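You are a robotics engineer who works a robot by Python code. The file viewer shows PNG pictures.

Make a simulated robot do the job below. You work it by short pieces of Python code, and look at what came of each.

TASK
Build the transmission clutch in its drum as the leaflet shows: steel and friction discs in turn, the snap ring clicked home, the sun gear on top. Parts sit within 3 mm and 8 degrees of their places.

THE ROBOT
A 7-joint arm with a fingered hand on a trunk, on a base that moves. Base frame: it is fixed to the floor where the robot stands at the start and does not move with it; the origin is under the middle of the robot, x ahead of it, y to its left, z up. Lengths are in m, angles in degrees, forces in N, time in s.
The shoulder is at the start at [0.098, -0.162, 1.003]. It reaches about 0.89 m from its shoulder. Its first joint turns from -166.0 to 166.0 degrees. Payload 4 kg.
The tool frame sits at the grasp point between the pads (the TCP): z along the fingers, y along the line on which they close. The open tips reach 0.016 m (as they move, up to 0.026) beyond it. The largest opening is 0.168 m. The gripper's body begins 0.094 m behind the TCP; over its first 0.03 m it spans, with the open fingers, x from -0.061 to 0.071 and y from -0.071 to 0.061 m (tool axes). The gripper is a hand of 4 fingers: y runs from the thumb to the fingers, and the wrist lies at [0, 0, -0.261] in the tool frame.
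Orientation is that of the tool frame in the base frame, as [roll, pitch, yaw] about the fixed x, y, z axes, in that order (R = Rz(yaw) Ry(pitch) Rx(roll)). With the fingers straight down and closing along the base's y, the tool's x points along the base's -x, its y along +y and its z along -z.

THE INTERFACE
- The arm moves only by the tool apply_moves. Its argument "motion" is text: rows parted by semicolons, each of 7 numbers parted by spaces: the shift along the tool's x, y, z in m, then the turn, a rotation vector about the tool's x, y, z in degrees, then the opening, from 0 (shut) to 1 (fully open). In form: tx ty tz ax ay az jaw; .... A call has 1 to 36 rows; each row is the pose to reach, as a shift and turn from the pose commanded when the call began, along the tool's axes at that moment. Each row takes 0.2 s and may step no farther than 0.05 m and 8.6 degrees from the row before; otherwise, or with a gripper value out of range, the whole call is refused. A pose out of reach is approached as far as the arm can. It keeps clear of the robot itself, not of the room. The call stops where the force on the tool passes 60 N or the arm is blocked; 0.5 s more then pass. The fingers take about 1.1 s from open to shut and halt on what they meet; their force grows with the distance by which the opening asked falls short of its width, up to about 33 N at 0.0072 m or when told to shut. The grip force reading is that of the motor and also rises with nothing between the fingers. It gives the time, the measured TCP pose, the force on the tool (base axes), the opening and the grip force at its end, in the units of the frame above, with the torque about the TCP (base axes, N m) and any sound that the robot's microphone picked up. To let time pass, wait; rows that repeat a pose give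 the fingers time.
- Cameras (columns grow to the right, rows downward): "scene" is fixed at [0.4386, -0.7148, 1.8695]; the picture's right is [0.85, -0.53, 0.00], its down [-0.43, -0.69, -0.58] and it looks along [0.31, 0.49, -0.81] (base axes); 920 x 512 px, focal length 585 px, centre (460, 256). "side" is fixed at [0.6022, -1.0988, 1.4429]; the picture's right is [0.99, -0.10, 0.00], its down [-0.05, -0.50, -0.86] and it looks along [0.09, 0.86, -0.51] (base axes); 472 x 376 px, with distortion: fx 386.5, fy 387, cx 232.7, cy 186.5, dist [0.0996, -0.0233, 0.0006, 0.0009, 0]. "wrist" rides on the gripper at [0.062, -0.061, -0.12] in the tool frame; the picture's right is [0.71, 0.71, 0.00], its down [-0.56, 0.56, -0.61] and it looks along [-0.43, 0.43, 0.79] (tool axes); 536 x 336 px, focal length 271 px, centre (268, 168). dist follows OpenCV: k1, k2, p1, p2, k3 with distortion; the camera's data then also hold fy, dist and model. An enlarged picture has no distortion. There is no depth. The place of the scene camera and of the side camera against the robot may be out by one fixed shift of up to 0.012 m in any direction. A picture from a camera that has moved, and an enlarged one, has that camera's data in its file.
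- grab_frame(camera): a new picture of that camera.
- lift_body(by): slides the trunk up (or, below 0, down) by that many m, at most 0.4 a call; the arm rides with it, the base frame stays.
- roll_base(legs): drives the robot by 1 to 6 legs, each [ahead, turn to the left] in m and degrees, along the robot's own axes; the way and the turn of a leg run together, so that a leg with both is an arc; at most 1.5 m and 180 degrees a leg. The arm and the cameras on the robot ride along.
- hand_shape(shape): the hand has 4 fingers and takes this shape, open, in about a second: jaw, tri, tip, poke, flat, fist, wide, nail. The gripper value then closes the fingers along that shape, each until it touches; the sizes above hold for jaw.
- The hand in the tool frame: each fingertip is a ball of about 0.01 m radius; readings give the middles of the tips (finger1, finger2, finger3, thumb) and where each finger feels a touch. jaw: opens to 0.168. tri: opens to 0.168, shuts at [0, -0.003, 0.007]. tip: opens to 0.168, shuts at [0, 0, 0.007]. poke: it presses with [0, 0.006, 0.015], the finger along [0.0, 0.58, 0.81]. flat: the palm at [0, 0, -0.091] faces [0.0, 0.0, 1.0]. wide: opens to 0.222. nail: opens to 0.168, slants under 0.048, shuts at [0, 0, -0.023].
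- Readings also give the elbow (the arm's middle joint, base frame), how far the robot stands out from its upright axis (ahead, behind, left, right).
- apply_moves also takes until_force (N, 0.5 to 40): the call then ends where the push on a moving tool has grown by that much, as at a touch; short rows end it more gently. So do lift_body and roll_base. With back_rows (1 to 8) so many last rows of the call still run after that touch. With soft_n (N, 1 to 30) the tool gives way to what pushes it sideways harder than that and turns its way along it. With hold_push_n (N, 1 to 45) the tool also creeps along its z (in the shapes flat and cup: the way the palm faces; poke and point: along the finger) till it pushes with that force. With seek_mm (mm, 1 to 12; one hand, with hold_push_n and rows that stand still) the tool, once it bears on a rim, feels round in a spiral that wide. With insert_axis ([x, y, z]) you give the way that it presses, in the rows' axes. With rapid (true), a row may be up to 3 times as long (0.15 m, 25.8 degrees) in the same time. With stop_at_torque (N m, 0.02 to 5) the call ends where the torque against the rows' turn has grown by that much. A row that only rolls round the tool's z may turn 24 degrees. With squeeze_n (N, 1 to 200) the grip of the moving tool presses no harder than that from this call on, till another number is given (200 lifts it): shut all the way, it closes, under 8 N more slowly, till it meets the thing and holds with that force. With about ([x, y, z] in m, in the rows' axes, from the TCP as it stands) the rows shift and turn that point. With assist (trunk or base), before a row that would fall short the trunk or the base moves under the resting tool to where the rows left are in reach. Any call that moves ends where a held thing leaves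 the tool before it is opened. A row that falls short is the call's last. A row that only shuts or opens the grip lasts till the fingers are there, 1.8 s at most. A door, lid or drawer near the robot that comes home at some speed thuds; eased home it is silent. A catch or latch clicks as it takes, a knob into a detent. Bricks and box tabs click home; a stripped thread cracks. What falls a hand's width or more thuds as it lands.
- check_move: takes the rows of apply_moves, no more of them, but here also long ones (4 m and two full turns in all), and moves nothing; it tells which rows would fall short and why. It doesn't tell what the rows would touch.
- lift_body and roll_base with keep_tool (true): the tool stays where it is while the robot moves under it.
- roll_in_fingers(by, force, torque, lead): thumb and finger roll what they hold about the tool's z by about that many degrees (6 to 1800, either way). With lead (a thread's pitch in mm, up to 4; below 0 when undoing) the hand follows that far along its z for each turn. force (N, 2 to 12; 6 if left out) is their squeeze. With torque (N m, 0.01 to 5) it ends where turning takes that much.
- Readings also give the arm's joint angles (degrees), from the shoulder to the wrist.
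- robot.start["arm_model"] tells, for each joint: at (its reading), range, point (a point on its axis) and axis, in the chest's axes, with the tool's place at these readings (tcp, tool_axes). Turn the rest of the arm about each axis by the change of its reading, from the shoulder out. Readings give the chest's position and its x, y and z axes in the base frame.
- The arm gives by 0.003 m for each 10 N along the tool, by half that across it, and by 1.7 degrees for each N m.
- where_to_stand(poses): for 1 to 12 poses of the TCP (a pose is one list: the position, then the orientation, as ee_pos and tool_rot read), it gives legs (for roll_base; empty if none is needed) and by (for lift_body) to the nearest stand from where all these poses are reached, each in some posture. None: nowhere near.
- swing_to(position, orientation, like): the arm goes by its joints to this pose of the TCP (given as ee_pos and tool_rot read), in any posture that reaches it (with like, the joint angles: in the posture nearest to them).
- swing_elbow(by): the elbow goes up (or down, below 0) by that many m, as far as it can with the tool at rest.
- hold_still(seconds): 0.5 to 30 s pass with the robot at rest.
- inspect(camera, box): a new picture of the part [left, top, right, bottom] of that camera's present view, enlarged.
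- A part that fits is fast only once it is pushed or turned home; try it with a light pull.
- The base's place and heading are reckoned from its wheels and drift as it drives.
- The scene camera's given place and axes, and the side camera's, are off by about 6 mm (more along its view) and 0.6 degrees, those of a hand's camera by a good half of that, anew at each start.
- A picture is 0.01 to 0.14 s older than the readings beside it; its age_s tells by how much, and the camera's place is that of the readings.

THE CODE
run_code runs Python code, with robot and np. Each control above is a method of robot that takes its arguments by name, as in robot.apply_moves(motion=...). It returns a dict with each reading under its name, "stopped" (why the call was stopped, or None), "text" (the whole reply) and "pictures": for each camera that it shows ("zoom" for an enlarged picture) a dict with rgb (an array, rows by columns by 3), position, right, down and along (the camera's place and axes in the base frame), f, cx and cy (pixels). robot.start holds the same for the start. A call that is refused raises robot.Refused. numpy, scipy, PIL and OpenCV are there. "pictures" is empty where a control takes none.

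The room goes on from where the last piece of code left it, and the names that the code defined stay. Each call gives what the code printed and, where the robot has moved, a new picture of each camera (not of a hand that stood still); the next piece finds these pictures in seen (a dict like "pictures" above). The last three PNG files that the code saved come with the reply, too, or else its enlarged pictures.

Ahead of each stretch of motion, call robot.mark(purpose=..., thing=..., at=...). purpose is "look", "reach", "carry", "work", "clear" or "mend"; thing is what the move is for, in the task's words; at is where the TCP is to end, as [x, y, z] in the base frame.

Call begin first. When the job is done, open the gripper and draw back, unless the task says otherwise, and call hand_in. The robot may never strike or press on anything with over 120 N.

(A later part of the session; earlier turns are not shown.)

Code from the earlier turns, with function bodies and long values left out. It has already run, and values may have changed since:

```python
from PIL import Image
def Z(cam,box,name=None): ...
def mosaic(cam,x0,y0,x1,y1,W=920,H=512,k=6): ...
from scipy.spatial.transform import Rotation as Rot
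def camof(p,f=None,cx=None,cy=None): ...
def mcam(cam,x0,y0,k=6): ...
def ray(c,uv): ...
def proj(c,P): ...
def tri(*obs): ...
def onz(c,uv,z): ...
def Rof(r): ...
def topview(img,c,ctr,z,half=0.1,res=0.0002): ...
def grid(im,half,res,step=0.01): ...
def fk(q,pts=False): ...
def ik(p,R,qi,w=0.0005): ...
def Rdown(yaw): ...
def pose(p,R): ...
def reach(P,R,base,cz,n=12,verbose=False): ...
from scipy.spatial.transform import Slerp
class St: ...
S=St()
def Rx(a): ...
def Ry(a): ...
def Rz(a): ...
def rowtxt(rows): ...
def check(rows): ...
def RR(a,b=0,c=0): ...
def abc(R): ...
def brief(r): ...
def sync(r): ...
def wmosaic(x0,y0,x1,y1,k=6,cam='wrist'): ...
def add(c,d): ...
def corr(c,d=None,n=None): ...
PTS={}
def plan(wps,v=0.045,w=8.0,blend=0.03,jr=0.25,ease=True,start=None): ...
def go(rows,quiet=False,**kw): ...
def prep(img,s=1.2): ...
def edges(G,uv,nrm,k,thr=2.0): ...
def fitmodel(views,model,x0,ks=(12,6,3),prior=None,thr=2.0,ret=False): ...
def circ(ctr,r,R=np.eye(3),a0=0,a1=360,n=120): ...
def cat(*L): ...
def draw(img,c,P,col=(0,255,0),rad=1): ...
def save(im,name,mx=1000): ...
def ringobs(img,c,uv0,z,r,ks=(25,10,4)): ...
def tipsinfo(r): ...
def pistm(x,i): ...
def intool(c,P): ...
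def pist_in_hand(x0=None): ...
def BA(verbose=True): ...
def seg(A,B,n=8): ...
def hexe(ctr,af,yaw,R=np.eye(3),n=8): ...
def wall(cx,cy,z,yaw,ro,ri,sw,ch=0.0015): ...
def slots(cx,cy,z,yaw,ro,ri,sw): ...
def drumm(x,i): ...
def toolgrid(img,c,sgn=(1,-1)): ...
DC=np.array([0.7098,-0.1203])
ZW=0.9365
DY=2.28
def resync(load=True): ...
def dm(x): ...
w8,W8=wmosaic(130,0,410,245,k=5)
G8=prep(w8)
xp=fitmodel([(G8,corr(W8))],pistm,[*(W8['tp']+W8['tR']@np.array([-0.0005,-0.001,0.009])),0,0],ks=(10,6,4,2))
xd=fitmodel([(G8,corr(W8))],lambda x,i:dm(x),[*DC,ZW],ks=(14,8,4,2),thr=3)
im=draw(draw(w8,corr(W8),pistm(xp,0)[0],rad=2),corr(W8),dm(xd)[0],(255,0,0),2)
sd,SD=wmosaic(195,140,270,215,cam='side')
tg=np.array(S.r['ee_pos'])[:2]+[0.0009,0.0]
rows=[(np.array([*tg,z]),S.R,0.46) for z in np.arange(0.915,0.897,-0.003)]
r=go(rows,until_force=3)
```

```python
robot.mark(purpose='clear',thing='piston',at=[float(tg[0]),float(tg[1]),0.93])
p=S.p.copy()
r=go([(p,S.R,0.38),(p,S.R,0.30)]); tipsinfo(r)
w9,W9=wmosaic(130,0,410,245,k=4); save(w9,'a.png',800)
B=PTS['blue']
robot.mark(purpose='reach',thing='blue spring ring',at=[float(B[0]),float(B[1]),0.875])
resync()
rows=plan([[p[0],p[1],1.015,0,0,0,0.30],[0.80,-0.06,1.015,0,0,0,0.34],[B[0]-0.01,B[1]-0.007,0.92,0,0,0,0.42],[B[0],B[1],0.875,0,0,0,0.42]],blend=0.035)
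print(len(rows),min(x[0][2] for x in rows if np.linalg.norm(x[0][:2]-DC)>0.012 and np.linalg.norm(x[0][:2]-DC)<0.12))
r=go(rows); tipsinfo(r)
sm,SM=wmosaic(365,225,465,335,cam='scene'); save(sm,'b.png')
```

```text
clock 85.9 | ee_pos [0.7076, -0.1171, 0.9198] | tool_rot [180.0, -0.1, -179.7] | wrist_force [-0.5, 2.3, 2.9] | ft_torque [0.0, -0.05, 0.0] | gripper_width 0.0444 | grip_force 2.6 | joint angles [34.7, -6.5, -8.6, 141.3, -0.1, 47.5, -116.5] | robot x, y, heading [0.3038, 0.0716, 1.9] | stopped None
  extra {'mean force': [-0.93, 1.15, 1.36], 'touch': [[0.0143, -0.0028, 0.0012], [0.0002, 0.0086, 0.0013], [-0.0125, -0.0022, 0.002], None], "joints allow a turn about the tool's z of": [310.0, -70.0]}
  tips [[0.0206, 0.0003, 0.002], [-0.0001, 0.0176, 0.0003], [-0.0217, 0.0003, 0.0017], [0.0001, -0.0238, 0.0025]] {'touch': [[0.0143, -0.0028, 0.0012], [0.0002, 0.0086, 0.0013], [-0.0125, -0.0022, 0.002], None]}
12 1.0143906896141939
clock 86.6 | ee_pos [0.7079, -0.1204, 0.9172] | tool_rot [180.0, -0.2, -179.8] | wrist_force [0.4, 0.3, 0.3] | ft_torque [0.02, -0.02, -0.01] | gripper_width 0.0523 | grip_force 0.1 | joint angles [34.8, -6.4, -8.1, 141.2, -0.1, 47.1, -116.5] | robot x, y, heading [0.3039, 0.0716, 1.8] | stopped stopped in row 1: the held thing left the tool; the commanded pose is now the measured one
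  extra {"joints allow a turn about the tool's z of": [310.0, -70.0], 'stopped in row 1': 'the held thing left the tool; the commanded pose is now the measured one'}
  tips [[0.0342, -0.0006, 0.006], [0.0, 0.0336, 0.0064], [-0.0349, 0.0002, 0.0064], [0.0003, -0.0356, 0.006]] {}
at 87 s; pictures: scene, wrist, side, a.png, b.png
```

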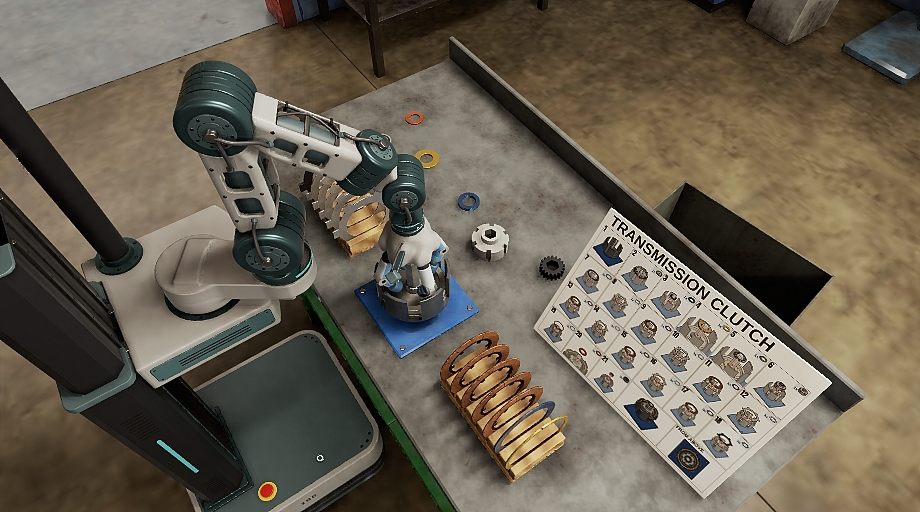

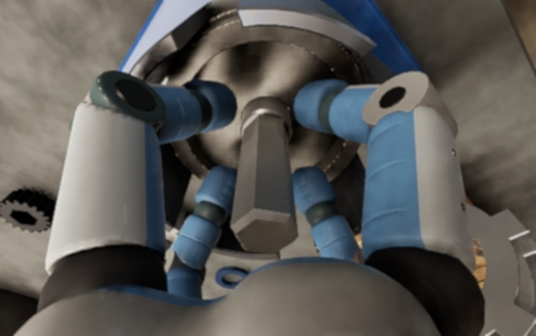

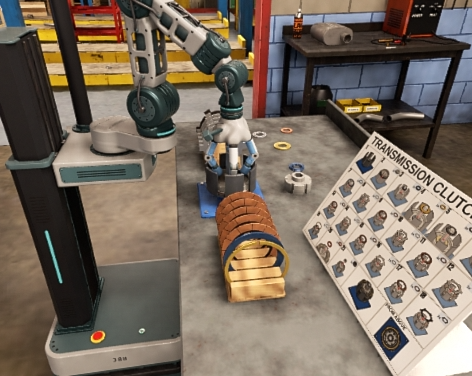

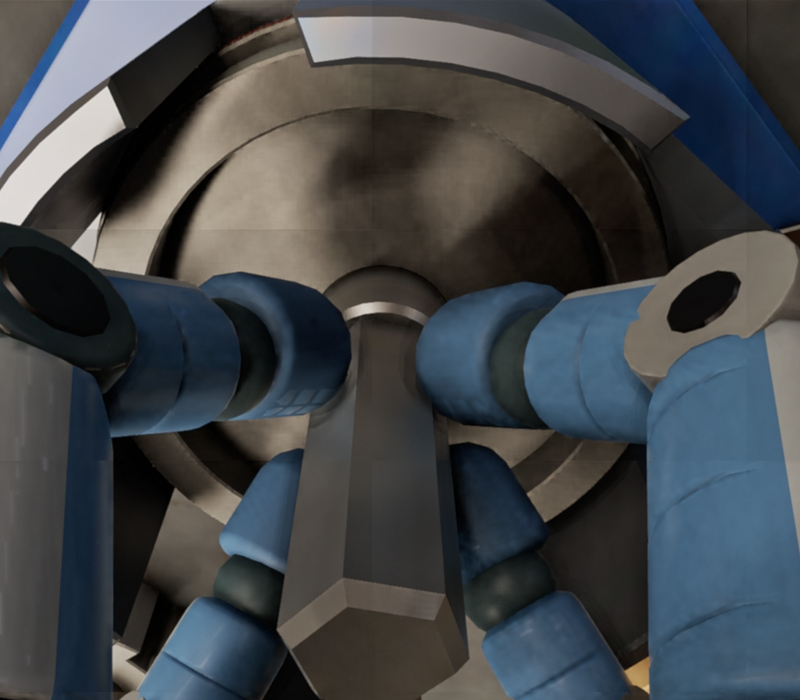

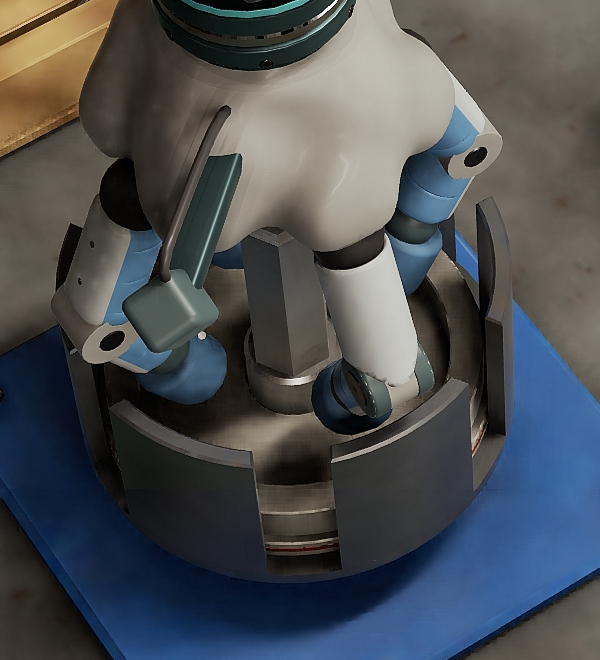

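```python
xp=fitmodel([(prep(w9),corr(W9))],lambda x,i:cat(circ(x[:3],0.063),circ(x[:3],0.052)),[*DC,0.891],ks=(10,6,4,2))
xd=fitmodel([(prep(w9),corr(W9))],lambda x,i:dm(x),[*DC,ZW],ks=(14,8,4,2),thr=3)
S.j=0.30; p=S.p.copy()
rows=plan([[p[0],p[1],1.015,0,0,0,0.30],[0.80,-0.06,1.015,0,0,0,0.40],[B[0]-0.01,B[1]-0.007,0.92,0,0,0,0.42],[B[0],B[1],0.875,0,0,0,0.42]],blend=0.035)
r=go(rows); tipsinfo(r)
sm,SM=wmosaic(365,225,465,335,cam='scene'); 
xs=fitmodel([(prep(sm),corr(SM))],lambda x,i:dm(x),[*DC,ZW],ks=(8,4,2),thr=3)
xq=fitmodel([(prep(sm),corr(SM))],lambda x,i:cat(circ([xs[0],xs[1],x[0]],0.063),circ([xs[0],xs[1],x[0]],0.052)),[xs[2]-0.046],ks=(6,4,2))
print('rim below wall top',xs[2]-xq[0])
save(draw(sm,corr(SM),cat(circ([xs[0],xs[1],xq[0]],0.063),circ([xs[0],xs[1],xq[0]],0.052))[0]),'b.png')
```

```text
fit [ 0.7096 -0.1207  0.8912] n 100 inl 88 med 0.29
fit [ 0.7096 -0.1207  0.9365] n 91 inl 64 med 0.54
clock 89.4 | ee_pos [0.9494, 0.0536, 0.8765] | tool_rot [180.0, -0.2, -179.8] | wrist_force [-0.4, -0.4, -0.6] | ft_torque [-0.05, -0.01, 0.01] | gripper_width 0.0711 | grip_force 0.2 | joint angles [10.5, -9.1, 33.6, 93.7, -0.2, 53.0, -89.4] | robot x, y, heading [0.3038, 0.0716, 1.9] | stopped None
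  extra {"joints allow a turn about the tool's z of": [270.0, -90.0]}
  tips [[0.0438, 0.0002, 0.0078], [0.0006, 0.0441, 0.0065], [-0.0447, 0.0, 0.0067], [-0.0004, -0.0443, 0.0058]] {}
fit [ 0.7087 -0.1225  0.9401] n 271 inl 247 med 0.48
fit [0.8945] n 162 inl 148 med 0.49
rim below wall top 0.04554644372269423
at 89 s; pictures: scene, wrist, side, b.png
```

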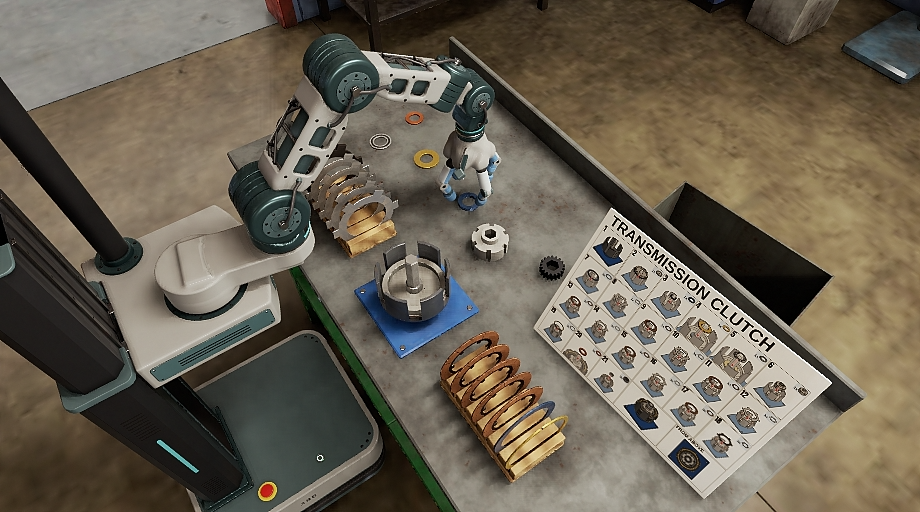

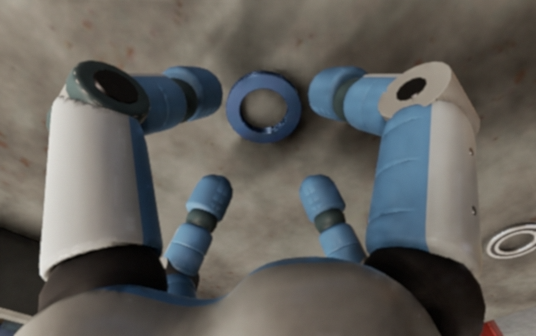

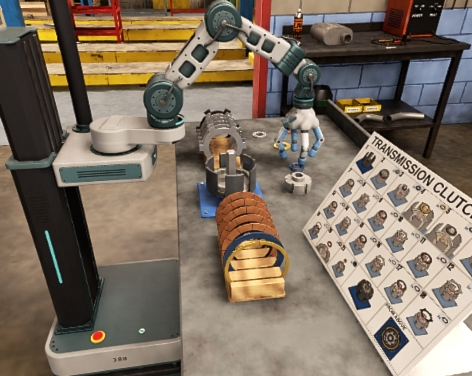

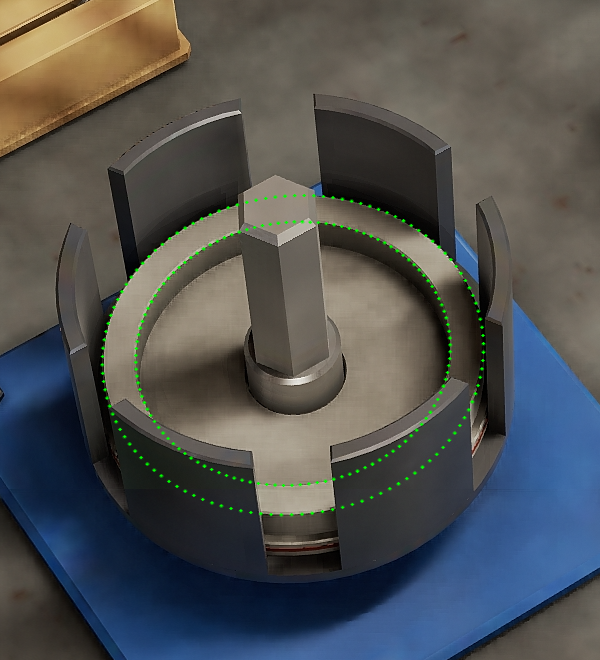

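```python
def look_ring(P0,ro,ri,z,box=None,k=6,ks=(14,8,4,2),show=None,free_z=False):
    Wc=camof(robot.grab_frame(camera='wrist')['pictures']['wrist']); Wc['cam']='wrist'
    uv=proj(corr(Wc),circ([P0[0],P0[1],z],ro+0.008)[0]); 
    x0,y0=np.clip(uv.min(0),[0,0],[536,336]).astype(int); x1,y1=np.clip(uv.max(0)+1,[0,0],[536,336]).astype(int)
    w,W=wmosaic(x0,y0,x1,y1,k=k); cc=corr(W)
    if free_z: m=lambda x,i:cat(circ(x[:3],ro),circ(x[:3],ri)); xi=[P0[0],P0[1],z]
    else: m=lambda x,i:cat(circ([x[0],x[1],z],ro*x[2]),circ([x[0],x[1],z],ri*x[2])); xi=[P0[0],P0[1],1.0]
    x=fitmodel([(prep(w),cc)],m,xi,ks=ks)
    if show: save(draw(w,cc,m(x,0)[0]),show,600)
    return x,w,W
x,w,W=look_ring(B,0.026,0.0165,B[2]+0.001,show='a.png')
add(W,{'blue':proj(corr(W),[x[0],x[1],B[2]+0.001])[0]-0.5})
```

```text
fit [0.9503 0.0499 0.9983] n 211 inl 199 med 0.42
at 89 s; pictures: a.png
```

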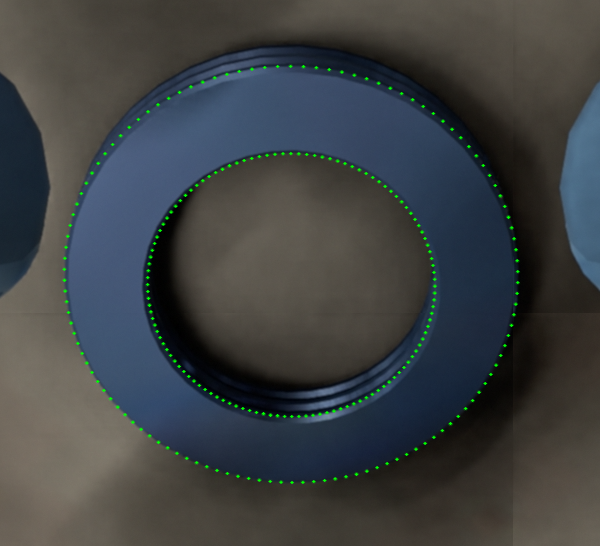

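```python
resync(False); R0=RR(0)
robot.mark(purpose='reach',thing='blue spring ring',at=[float(x[0]),float(x[1]),0.838])
c=np.array([x[0],x[1],0])
r=go(plan([[c[0],c[1],0.858,0,0,0,0.42],[c[0],c[1],0.844,0,0,0,0.42]],v=0.02)); 
r=go([(S.p-[0,0,0.002*k],R0,0.42) for k in range(1,7)],until_force=2.5); tipsinfo(r)
r=go([(S.p,S.R,0.0)],squeeze_n=8,hold_push_n=3); tipsinfo(r); print(r['text'][-400:])
```

```text
clock 90.4 | ee_pos [0.9527, 0.0498, 0.8442] | tool_rot [-179.9, 0.2, 179.7] | wrist_force [0.3, -0.3, 0.2] | ft_torque [-0.01, -0.01, 0.0] | gripper_width 0.0711 | grip_force 0.1 | joint angles [10.8, -9.1, 37.3, 94.6, 0.2, 47.8, -89.5] | robot x, y, heading [0.3039, 0.0716, 1.9] | stopped None
  extra {"joints allow a turn about the tool's z of": [270.0, -90.0]}
clock 91.8 | ee_pos [0.9518, 0.0484, 0.8381] | tool_rot [-179.9, 0.2, 179.7] | wrist_force [0.1, -0.2, 0.9] | ft_torque [-0.03, 0.04, 0.0] | gripper_width 0.0711 | grip_force 0.1 | joint angles [10.8, -9.1, 38.2, 94.6, 0.2, 47.0, -89.6] | robot x, y, heading [0.3039, 0.0716, 1.9] | stopped stopped in row 5: the force on the tool changed by as much as was asked; the commanded pose now lies on the row's line, as far along as the tool got
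  extra {'touch': [[0.0474, 0.0016, 0.0174], None, None, None], "joints allow a turn about the tool's z of": [270.0, -90.0], 'stopped in row 5': "the force on the tool changed by as much as was asked; the commanded pose now lies on the row's line, as far along as the tool got"}
  tips [[0.0438, 0.0002, 0.0078], [0.0006, 0.0441, 0.0065], [-0.0447, 0.0, 0.0067], [-0.0004, -0.0443, 0.0058]] {'touch': [[0.0474, 0.0016, 0.0174], None, None, None]}
clock 94.0 | ee_pos [0.9518, 0.0486, 0.838] | tool_rot [-179.9, 0.3, 179.7] | wrist_force [0.1, 0.1, 2.7] | ft_torque [0.03, 0.03, 0.02] | gripper_width 0.0496 | grip_force 4.6 | joint angles [10.8, -9.1, 38.2, 94.6, 0.2, 46.9, -89.6] | robot x, y, heading [0.3039, 0.0716, 1.9] | stopped None
  extra {'touch': [[0.0263, 0.0007, 0.0098], [0.0003, 0.0246, 0.0095], [-0.0253, -0.0004, 0.0094], [-0.0001, -0.0263, 0.0101]], "joints allow a turn about the tool's z of": [270.0, -90.0]}
  tips [[0.0332, 0.0006, 0.0059], [-0.0002, 0.0322, 0.0053], [-0.0313, -0.0001, 0.006], [0.0003, -0.0327, 0.0059]] {'touch': [[0.0263, 0.0007, 0.0098], [0.0003, 0.0246, 0.0095], [-0.0253, -0.0004, 0.0094], [-0.0001, -0.0263, 0.0101]]}
t angles: [10.8, -9.1, 38.2, 94.6, 0.2, 46.9, -89.6]
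elbow: [0.718, 0.0474, 1.2666]
joints allow a turn about the tool's z of: [270.0, -90.0]
trunk travel left (down, up): [-0.567, 0.023]
robot x, y, heading: [0.3039, 0.0716, 1.9]
stands out: [0.728, 0.262, 0.267, 0.267]
chest position: [0.3011, 0.0714, 1.0819]
chest axes: [[0.9994, 0.0342, 0.0002], [-0.0342, 0.9994, -0.0001], [-0.0002, 0.0, 1.0]]
at 94 s; pictures: scene, wrist, side
```

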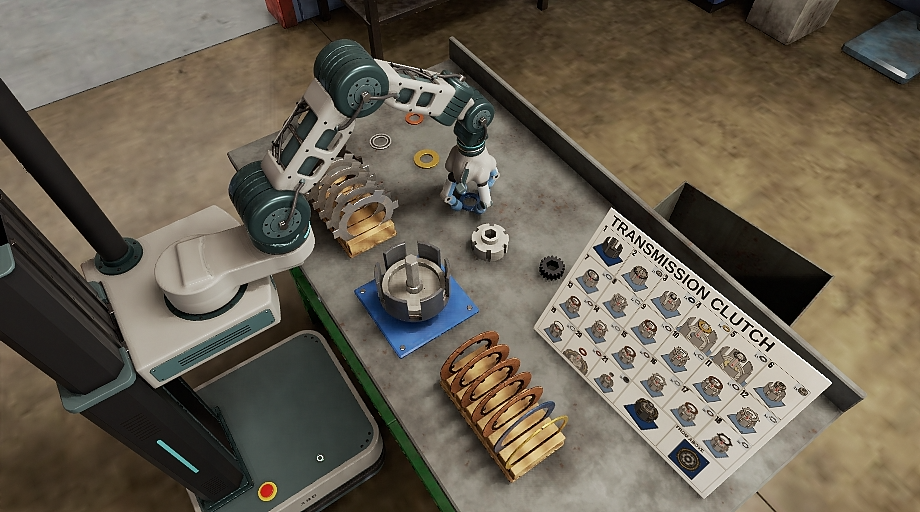

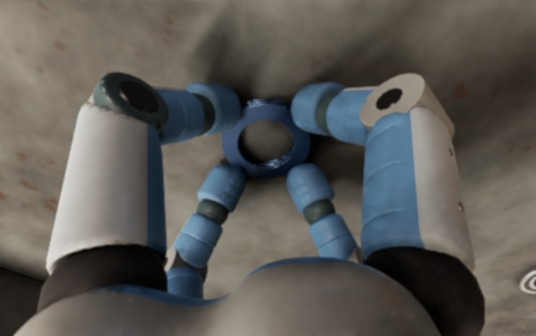

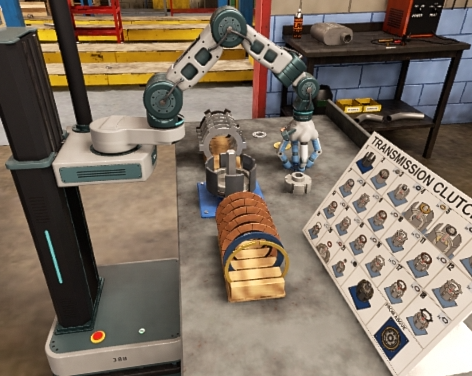

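```python
ZT=0.8205
def go(rows,quiet=False,blendp=0.4,**kw):
    p0=S.p.copy();R_0=S.R.copy()
    r=robot.apply_moves(motion=rowtxt(rows),**kw); S.r=r
    pm=np.array(r['ee_pos'],float);Rm=Rof(r);F=np.array(r['wrist_force'])
    pe=pm-np.array([0.00015,0.00015,0.0003])*F
    st=r['stopped']
    if st and 'line' in st:
        i=int(st.split('row ')[1].split(':')[0])-1
        A=[p0]+[x[0] for x in rows]; RA=[R_0]+[x[1] for x in rows]; best=None
        for k in range(max(0,i-3),min(i+1,len(rows))):
            d=A[k+1]-A[k];t=np.clip((pm-A[k])@d/(d@d+1e-12),0,1);e=np.linalg.norm(A[k]+t*d-pm)
            if best is None or e<best[0]: best=(e,A[k]+t*d,Slerp([0,1],Rot.from_matrix([RA[k],RA[k+1]]))(t).as_matrix())
        S.p,S.R=best[1].copy(),best[2]; S.j=rows[i][2]
    elif st:
        S.p,S.R=pm,Rm; S.j=rows[int(st.split('row ')[1].split(':')[0])-1][2] if 'row ' in st else rows[-1][2]
    else:
        S.p,S.R,S.j=np.array(rows[-1][0],float),rows[-1][1],rows[-1][2]
        if any(k in kw for k in ('hold_push_n','seek_mm')):
            n=S.R[:,2]; S.p=S.p+n*((pe-S.p)@n)
        if 'soft_n' in kw or 'seek_mm' in kw: S.p=pe
        elif np.linalg.norm(F)<5:
            S.p=S.p+blendp*(pe-S.p)
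            S.R=Rot.from_rotvec(0.3*Rot.from_matrix(Rm@S.R.T).as_rotvec()).as_matrix()@S.R
    S.log.append((S.p.copy(),S.j,{k:v for k,v in r.items() if k!='pictures'}))
    if not quiet: brief(r)
    return r
def brief(r):
    print('t',r['clock'],'p',r['ee_pos'],'abc',abc(Rof(r)).round(1),'F',r['wrist_force'],'T',r['ft_torque'],'w',r['gripper_width'],'g',r['grip_force'],'q',r['joint angles'])
    known=set(robot.start.keys())|{'touch',"joints allow a turn about the tool's z of"}
    ex={k:v for k,v in r.items() if k not in known}
    if ex: print('  extra',ex)
    lines=[l for l in r['text'].split('\n') if l.split(':')[0] not in r and l.strip()]
    if lines: print('  text',lines)
def tipsinfo(r): print('  tips',r['fingertips'],'touch',r.get('touch'))
S.R=RR(0); S.p=np.array([0.9503,0.0499,0.8372])
DC=np.array([0.7096,-0.1205]); TC=DC+[-0.0008,0.0012]
robot.mark(purpose='carry',thing='blue spring ring',at=[float(TC[0]),float(TC[1]),0.998])
def lift_rows(n=2,d=0.008): return [(S.p+[0,0,d*(k+1)],S.R,S.j) for k in range(n)]
def to_drum(z=0.998,a=0,via=None,v=0.04):
    L=lift_rows(); s=np.r_[L[-1][0],abc(S.R),S.j]; p=L[-1][0]; u=(TC-p[:2]); dist=np.linalg.norm(u); u/=dist
    W=[[*(p[:2]+u*0.01),p[2]+0.04,s[3],0,0,S.j]]+(via or [])+[[*(TC-u*0.11),z+0.012,a,0,0,S.j],[*(TC-u*0.008),z+0.016,a,0,0,S.j],[*TC,z,a,0,0,S.j]]
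    return L+plan(W,start=s,blend=0.03,v=v)
rows=to_drum(); print(np.array([x[0] for x in rows]))
r=go(rows); tipsinfo(r)
def ring_vs_drum(ro,ri,zt,show='a.png',box=(150,0,390,215),k=5):
    w,W=wmosaic(*box,k=k);G=prep(w);cc=corr(W)
    P=W['tp']+W['tR']@np.array([-0.0008,-0.0015,zt])
    def m(x,i):
        R=Rot.from_rotvec([x[3],x[4],0]).as_matrix(); return cat(circ(x[:3],ro,R),circ(x[:3],ri,R))
    x=fitmodel([(G,cc)],m,[*P,0,0],ks=(12,8,4,2),prior=lambda x:np.r_[(x[2]-P[2])/0.0004,x[3:]/0.01])
    xd=fitmodel([(G,cc)],lambda x,i:dm(x),[*DC,ZW],ks=(12,8,4,2),thr=3,prior=lambda x:np.r_[(x[2]-ZW)/0.0004])
    print('in tool',intool(W,x[:3]),'tilt',np.degrees(x[3:]),'need shift',xd[:2]-x[:2])
    if show: save(draw(draw(w,cc,m(x,0)[0],rad=1),cc,dm(xd)[0],(255,0,0),1),show,800)
    return xd[:2]-x[:2]
d=ring_vs_drum(0.026,0.0165,0.0097)
```

```text
[[ 0.9503  0.0499  0.8452]
 [ 0.9503  0.0499  0.8532]
 [ 0.9474  0.0479  0.8666]
 [ 0.9376  0.041   0.8933]
 [ 0.9122  0.0232  0.9176]
 [ 0.8854  0.0044  0.9395]
 [ 0.8585 -0.0144  0.9614]
 [ 0.8316 -0.0332  0.9833]
 [ 0.8042 -0.0525  1.004 ]
 [ 0.7727 -0.0746  1.0112]
 [ 0.7404 -0.0972  1.0127]
 [ 0.7169 -0.1136  1.0076]
 [ 0.7088 -0.1193  0.998 ]]
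t 95.1 p [0.9514, 0.0497, 0.8514] abc [-0.3 -0.2 -0.3] F [0.9, -0.2, 0.1] T [0.01, -0.02, -0.01] w 0.0331 g 0.1 q [10.8, -9.2, 36.5, 94.3, 0.2, 48.9, -89.6]
  extra {'stopped in row 4': 'the held thing left the tool; the commanded pose is now the measured one'}
  tips [[0.0251, 0.0001, 0.007], [0.0003, 0.0252, 0.0065], [-0.0259, 0.0002, 0.0055], [0.0, -0.0257, 0.0068]] touch None
fit [0.9531 0.0473 0.8418 0.022  0.0082] n 29 inl 23 med 0.82
fit [ 0.7096 -0.1205  0.9365] n 1 inl 1 med 0.0
in tool [-0.0017 -0.0024  0.0096] tilt [1.2595 0.4724] need shift [-0.2435 -0.1678]
at 96 s; pictures: scene, wrist, side, a.png
```

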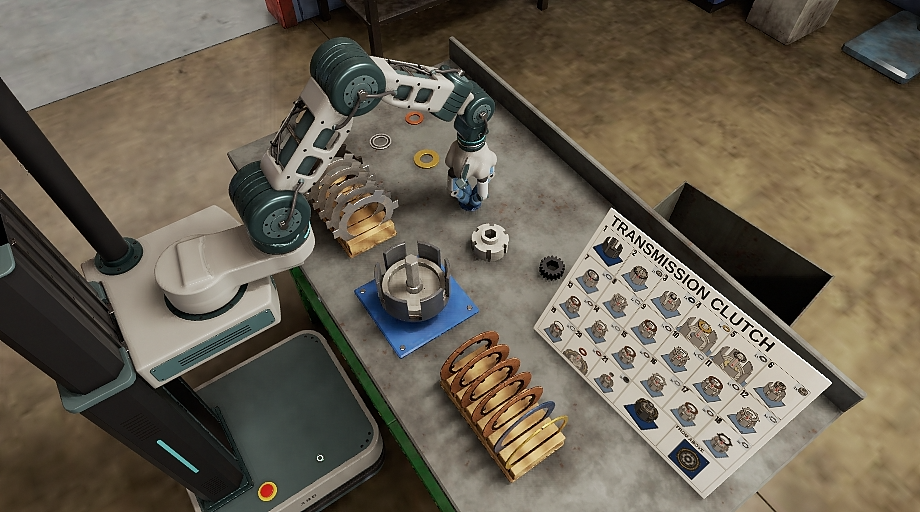

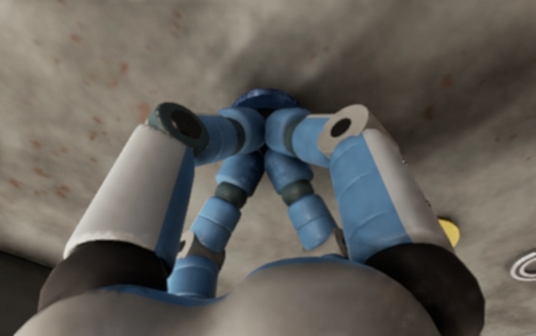

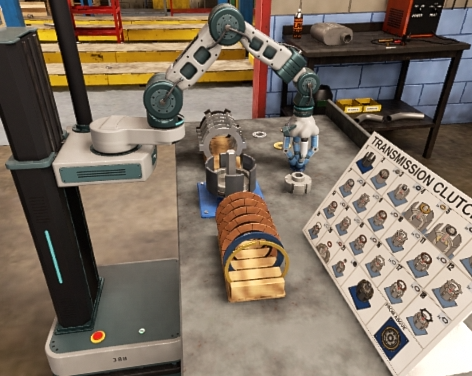

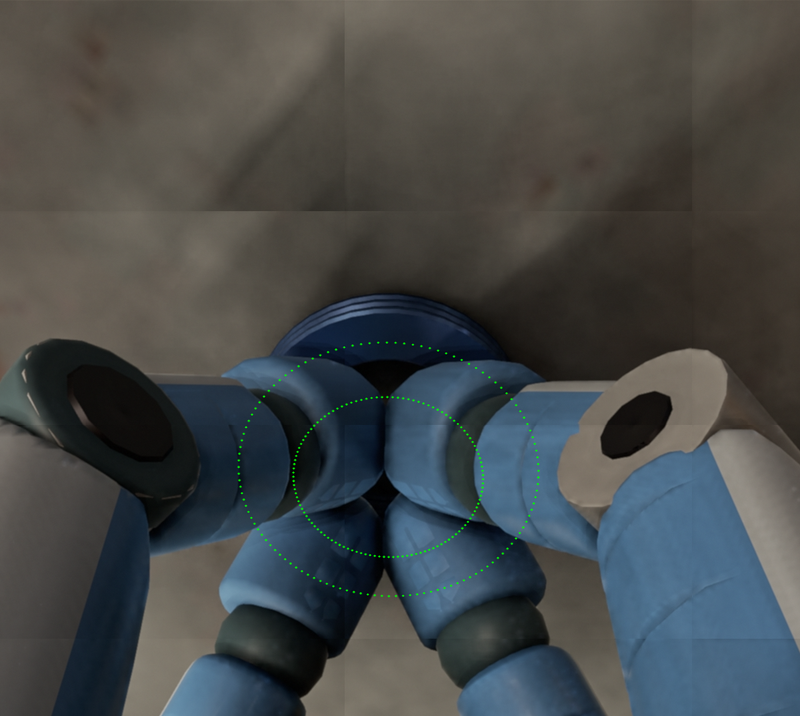

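```python
robot.mark(purpose='mend',thing='blue spring ring',at=[0.9503,0.0499,0.895])
S.R=RR(0)
r=go([(np.array([0.9505,0.05,0.87]),R0,0.2),(np.array([0.9505,0.05,0.895]),R0,0.4)])
r=robot.hand_shape(shape='nail'); S.r=r; S.j=1.0; brief(r); tipsinfo(r)
r=go([(S.p+[0,0,-0.004],R0,0.7),(S.p+[0,0,-0.012],R0,0.38),(S.p+[0,0,-0.02],R0,0.38)]); tipsinfo(r)
sd,SD=wmosaic(240,95,350,200,cam='side'); Image.fromarray(sd).resize((1100,1050)).save('a.png')
w,W=wmosaic(130,20,410,280,k=4); save(w,'b.png',1100)
```

```text
t 96.9 p [0.9518, 0.0483, 0.8927] abc [-0.3 -0.2 -0.3] F [0.1, -0.6, -0.6] T [-0.03, 0.0, -0.02] w 0.0647 g 0.1 q [10.9, -9.1, 31.6, 92.9, 0.3, 55.2, -89.7]
t 97.8 p [0.9518, 0.0485, 0.8926] abc [-0.3 -0.2 -0.3] F [-0.8, 0.0, 0.0] T [0.01, 0.01, 0.01] w 0.1676 g 0.1 q [10.9, -9.1, 31.7, 92.8, 0.3, 55.2, -89.7]
  tips [[0.1199, -0.0004, -0.0101], [0.0003, 0.0927, 0.0065], [-0.1179, -0.0001, -0.0064], [0.0006, -0.0927, 0.0063]] touch None
t 99.0 p [0.9515, 0.0499, 0.8728] abc [-0.3 -0.1 -0.3] F [-0.2, 0.1, -0.1] T [0.0, 0.04, 0.0] w 0.104 g 0.1 q [10.9, -9.3, 33.7, 94.0, 0.2, 52.0, -89.5]
  tips [[0.1236, -0.0004, -0.0127], [0.0001, 0.0633, 0.007], [-0.1236, 0.0, -0.0129], [0.0006, -0.0592, 0.0069]] touch None
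at 100 s; pictures: scene, wrist, side, a.png, b.png
```

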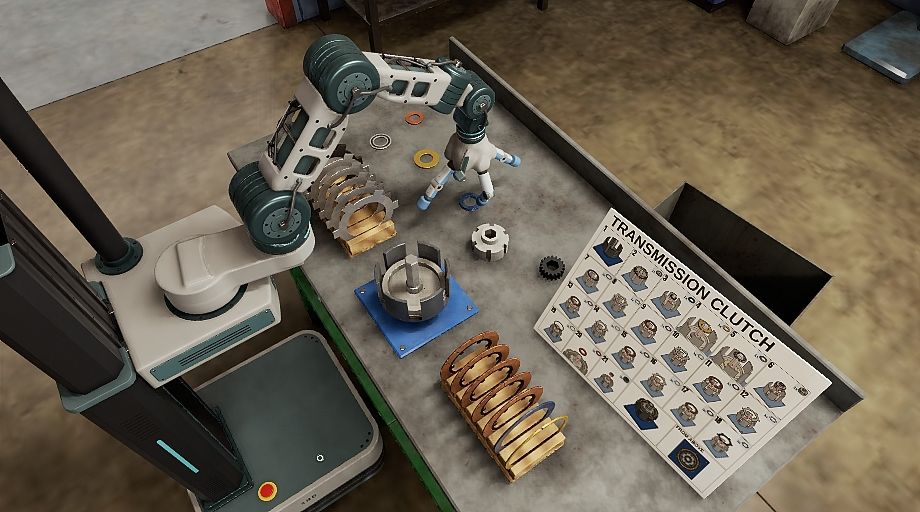

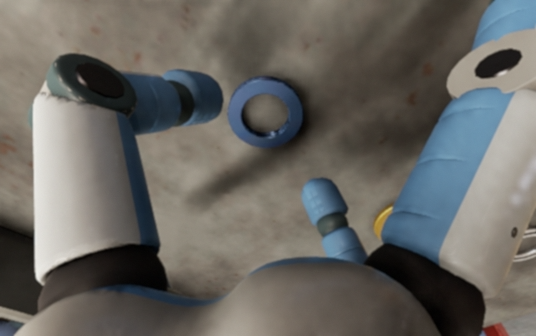

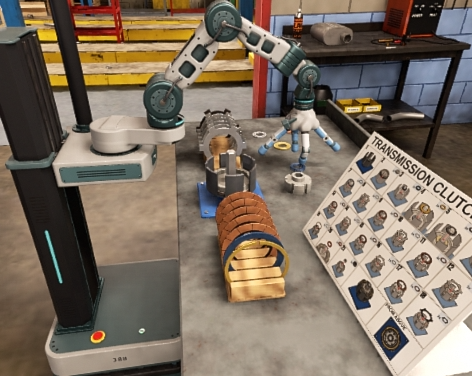

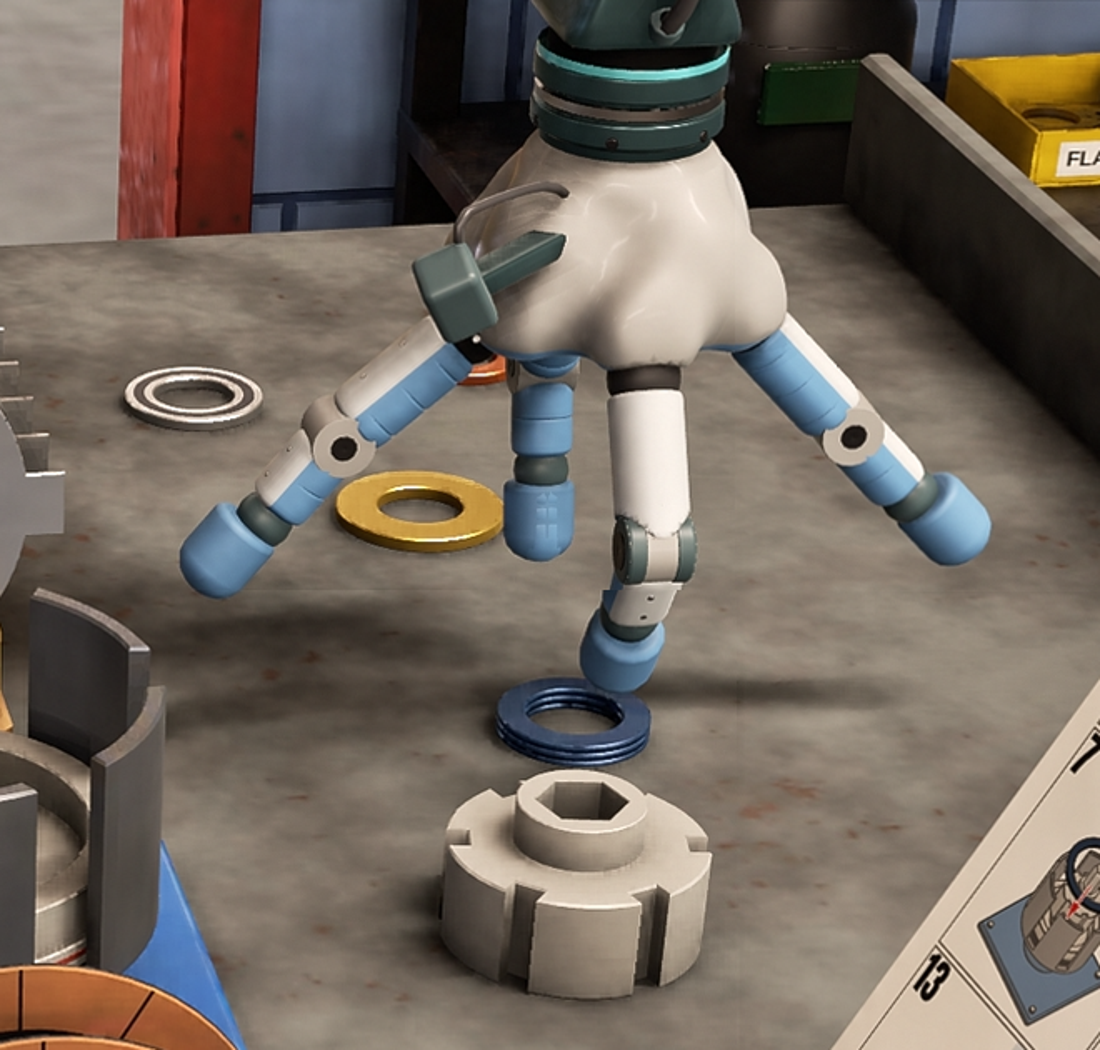

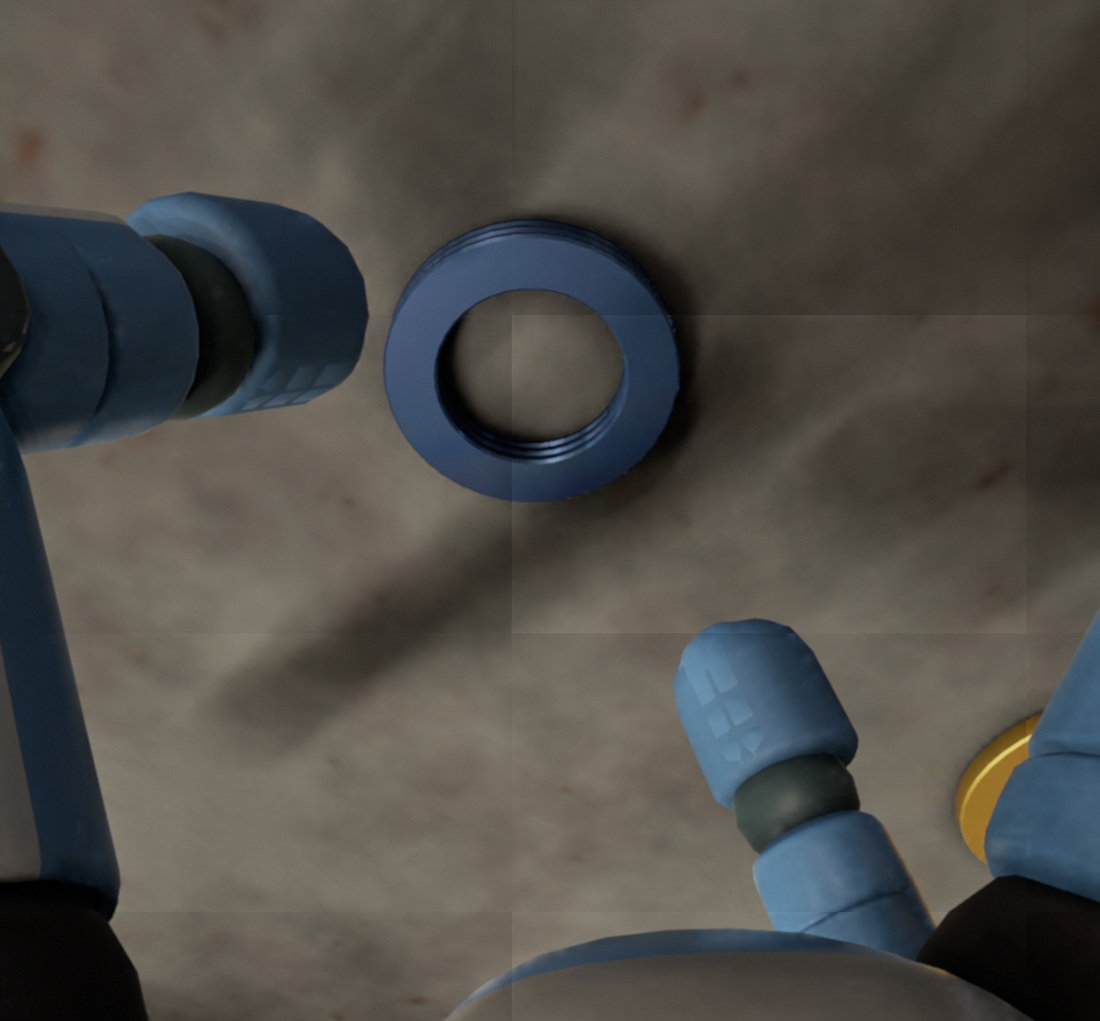

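```python
g=robot.grab_frame(camera='wrist'); print(g.keys()); print(g['text'])
```

```text
dict_keys(['stopped', 'text', 'taken', 'pictures'])
taken
at 100 s; pictures: none, as the robot has not moved
```

```python
print(check([(S.p,S.R,S.j)])); print(S.p)
```

```text
every row is in reach
fingertips at the last pose, as now bent (base frame): [[0.827, 0.05, 0.887], [0.951, 0.095, 0.871], [1.075, 0.049, 0.888], [0.951, 0.007, 0.873]]
[0.9512 0.0496 0.8736]
at 100 s; pictures: scene, wrist, side
```

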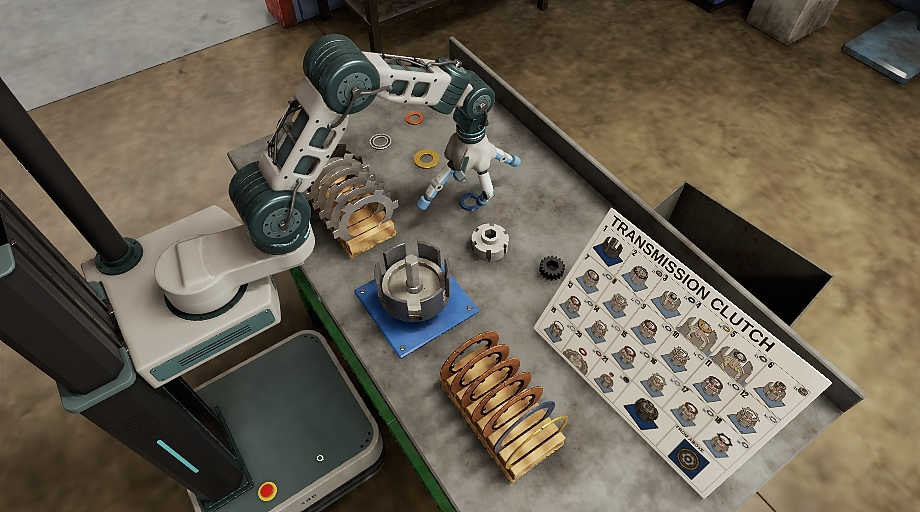

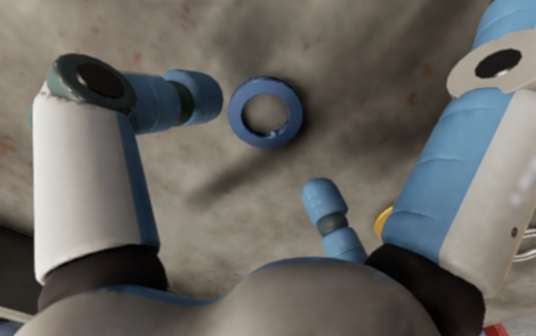

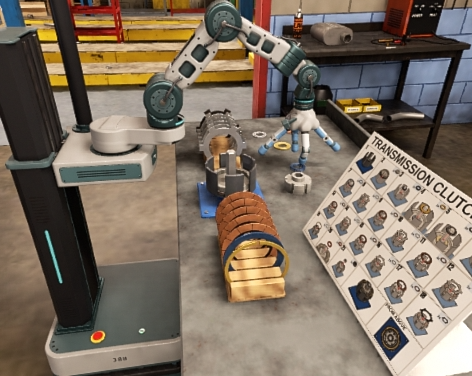

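```python
import re
def tipsnow():
    t=check([(S.p,S.R,S.j)]); L=np.array(eval(t[t.index('[['):t.rindex(']]')+2])); 
    return L
robot.mark(purpose='reach',thing='blue spring ring',at=[0.9503,0.0499,0.86])
r=go([(np.array([0.9503,0.0499,0.866]),R0,0.34),(np.array([0.9503,0.0499,0.86]),R0,0.325)]); tipsinfo(r)
w,W=wmosaic(100,20,410,280,k=4); save(w,'b.png',1100)
print((tipsnow()-S.p)@S.R)
sd,SD=wmosaic(240,95,350,200,cam='side'); Image.fromarray(sd).resize((1100,1050)).save('a.png')
```

```text
t 100.5 p [0.9497, 0.0502, 0.8607] abc [-0.3 -0.1 -0.3] F [1.0, 0.3, -0.6] T [0.04, 0.0, 0.02] w 0.0576 g 3.0 q [10.9, -9.3, 35.1, 94.7, 0.2, 50.0, -89.4]
  tips [[0.123, 0.0002, -0.0121], [0.0001, 0.0362, -0.0111], [-0.1236, 0.0, -0.0129], [0.0, -0.0366, -0.0137]] touch None
[[ 0.123  -0.0002 -0.0118]
 [ 0.      0.036  -0.0117]
 [-0.124   0.0002 -0.0135]
 [-0.0001 -0.037  -0.0136]]
at 100 s; pictures: scene, wrist, side, b.png, a.png
```

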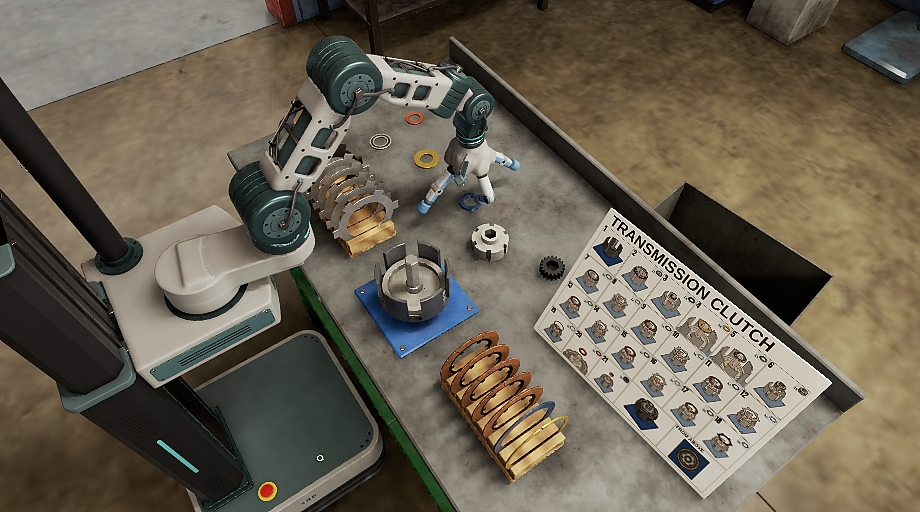

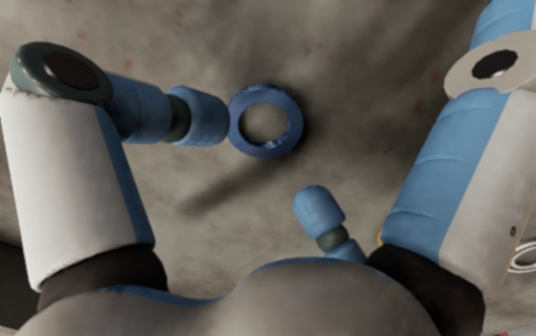

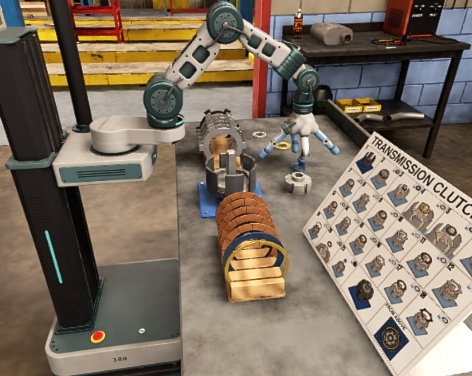

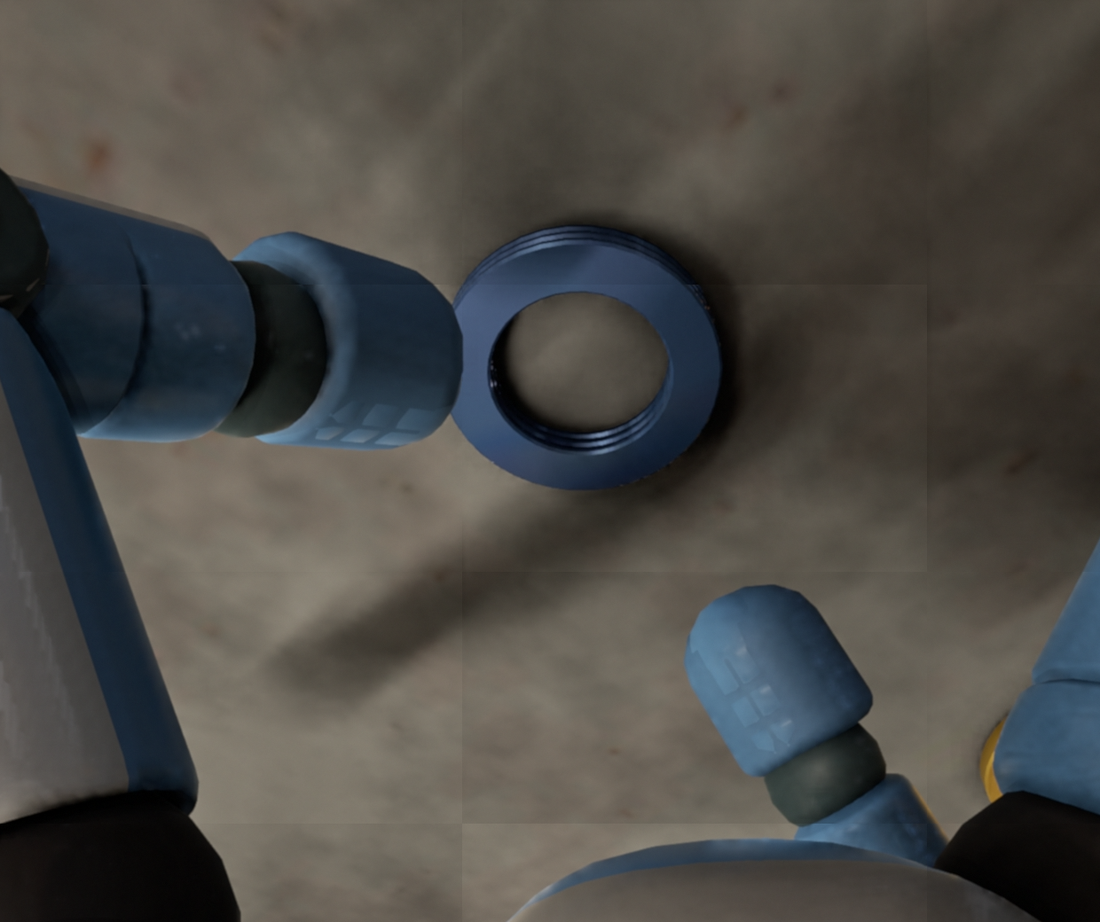

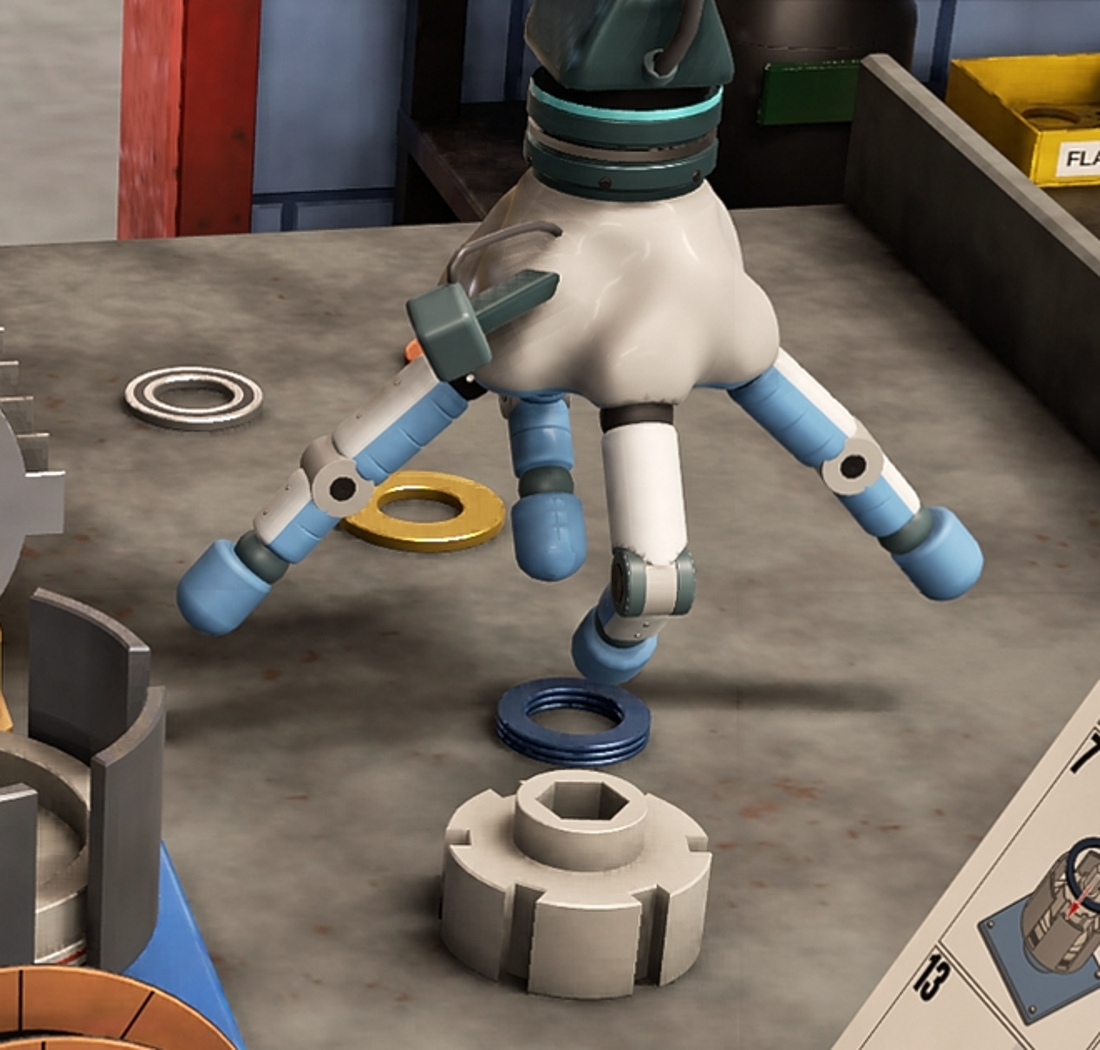

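```python
x,w,W=look_ring([0.9503,0.0499],0.026,0.0165,0.8283)
c=np.array([x[0],x[1],0])
robot.mark(purpose='reach',thing='blue spring ring',at=[float(c[0]),float(c[1]),0.825])
r=go([(c+[0,0,0.85],R0,0.35),(c+[0,0,0.84],R0,0.35),(c+[0,0,0.834],R0,0.35)]); tipsinfo(r)
r=go([(S.p-[0,0,0.002*k],R0,0.35) for k in range(1,9)],until_force=3); tipsinfo(r)
```

```text
fit [0.9511 0.0487 0.9733] n 64 inl 49 med 0.95
t 101.5 p [0.951, 0.0486, 0.8342] abc [-0.3 -0.1 -0.2] F [-0.2, 0.7, -0.2] T [-0.02, 0.02, 0.01] w 0.0589 g 0.0 q [11.0, -9.3, 38.6, 94.7, 0.2, 46.4, -89.6]
  tips [[0.1239, 0.0007, -0.0134], [-0.0004, 0.0378, -0.0101], [-0.1236, 0.0, -0.0129], [0.0002, -0.0389, -0.0098]] touch None
t 103.7 p [0.9511, 0.049, 0.8205] abc [0.  0.1 0. ] F [0.0, -0.5, 0.3] T [0.01, -0.04, -0.01] w 0.0588 g 0.1 q [11.1, -9.3, 40.4, 94.5, 0.1, 45.0, -89.8]
  extra {'stopped in row 8': "the force on the tool changed by as much as was asked; the commanded pose now lies on the row's line, as far along as the tool got"}
  tips [[0.1239, 0.0007, -0.0134], [-0.0013, 0.039, -0.011], [-0.1236, 0.0, -0.0129], [0.0002, -0.0389, -0.0098]] touch [None, [0.0014, 0.038, 0.001], None, [0.0008, -0.0379, 0.0006]]
at 104 s; pictures: scene, wrist, side, 374_zoom.png, 375_zoom.png, 376_zoom.png
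```

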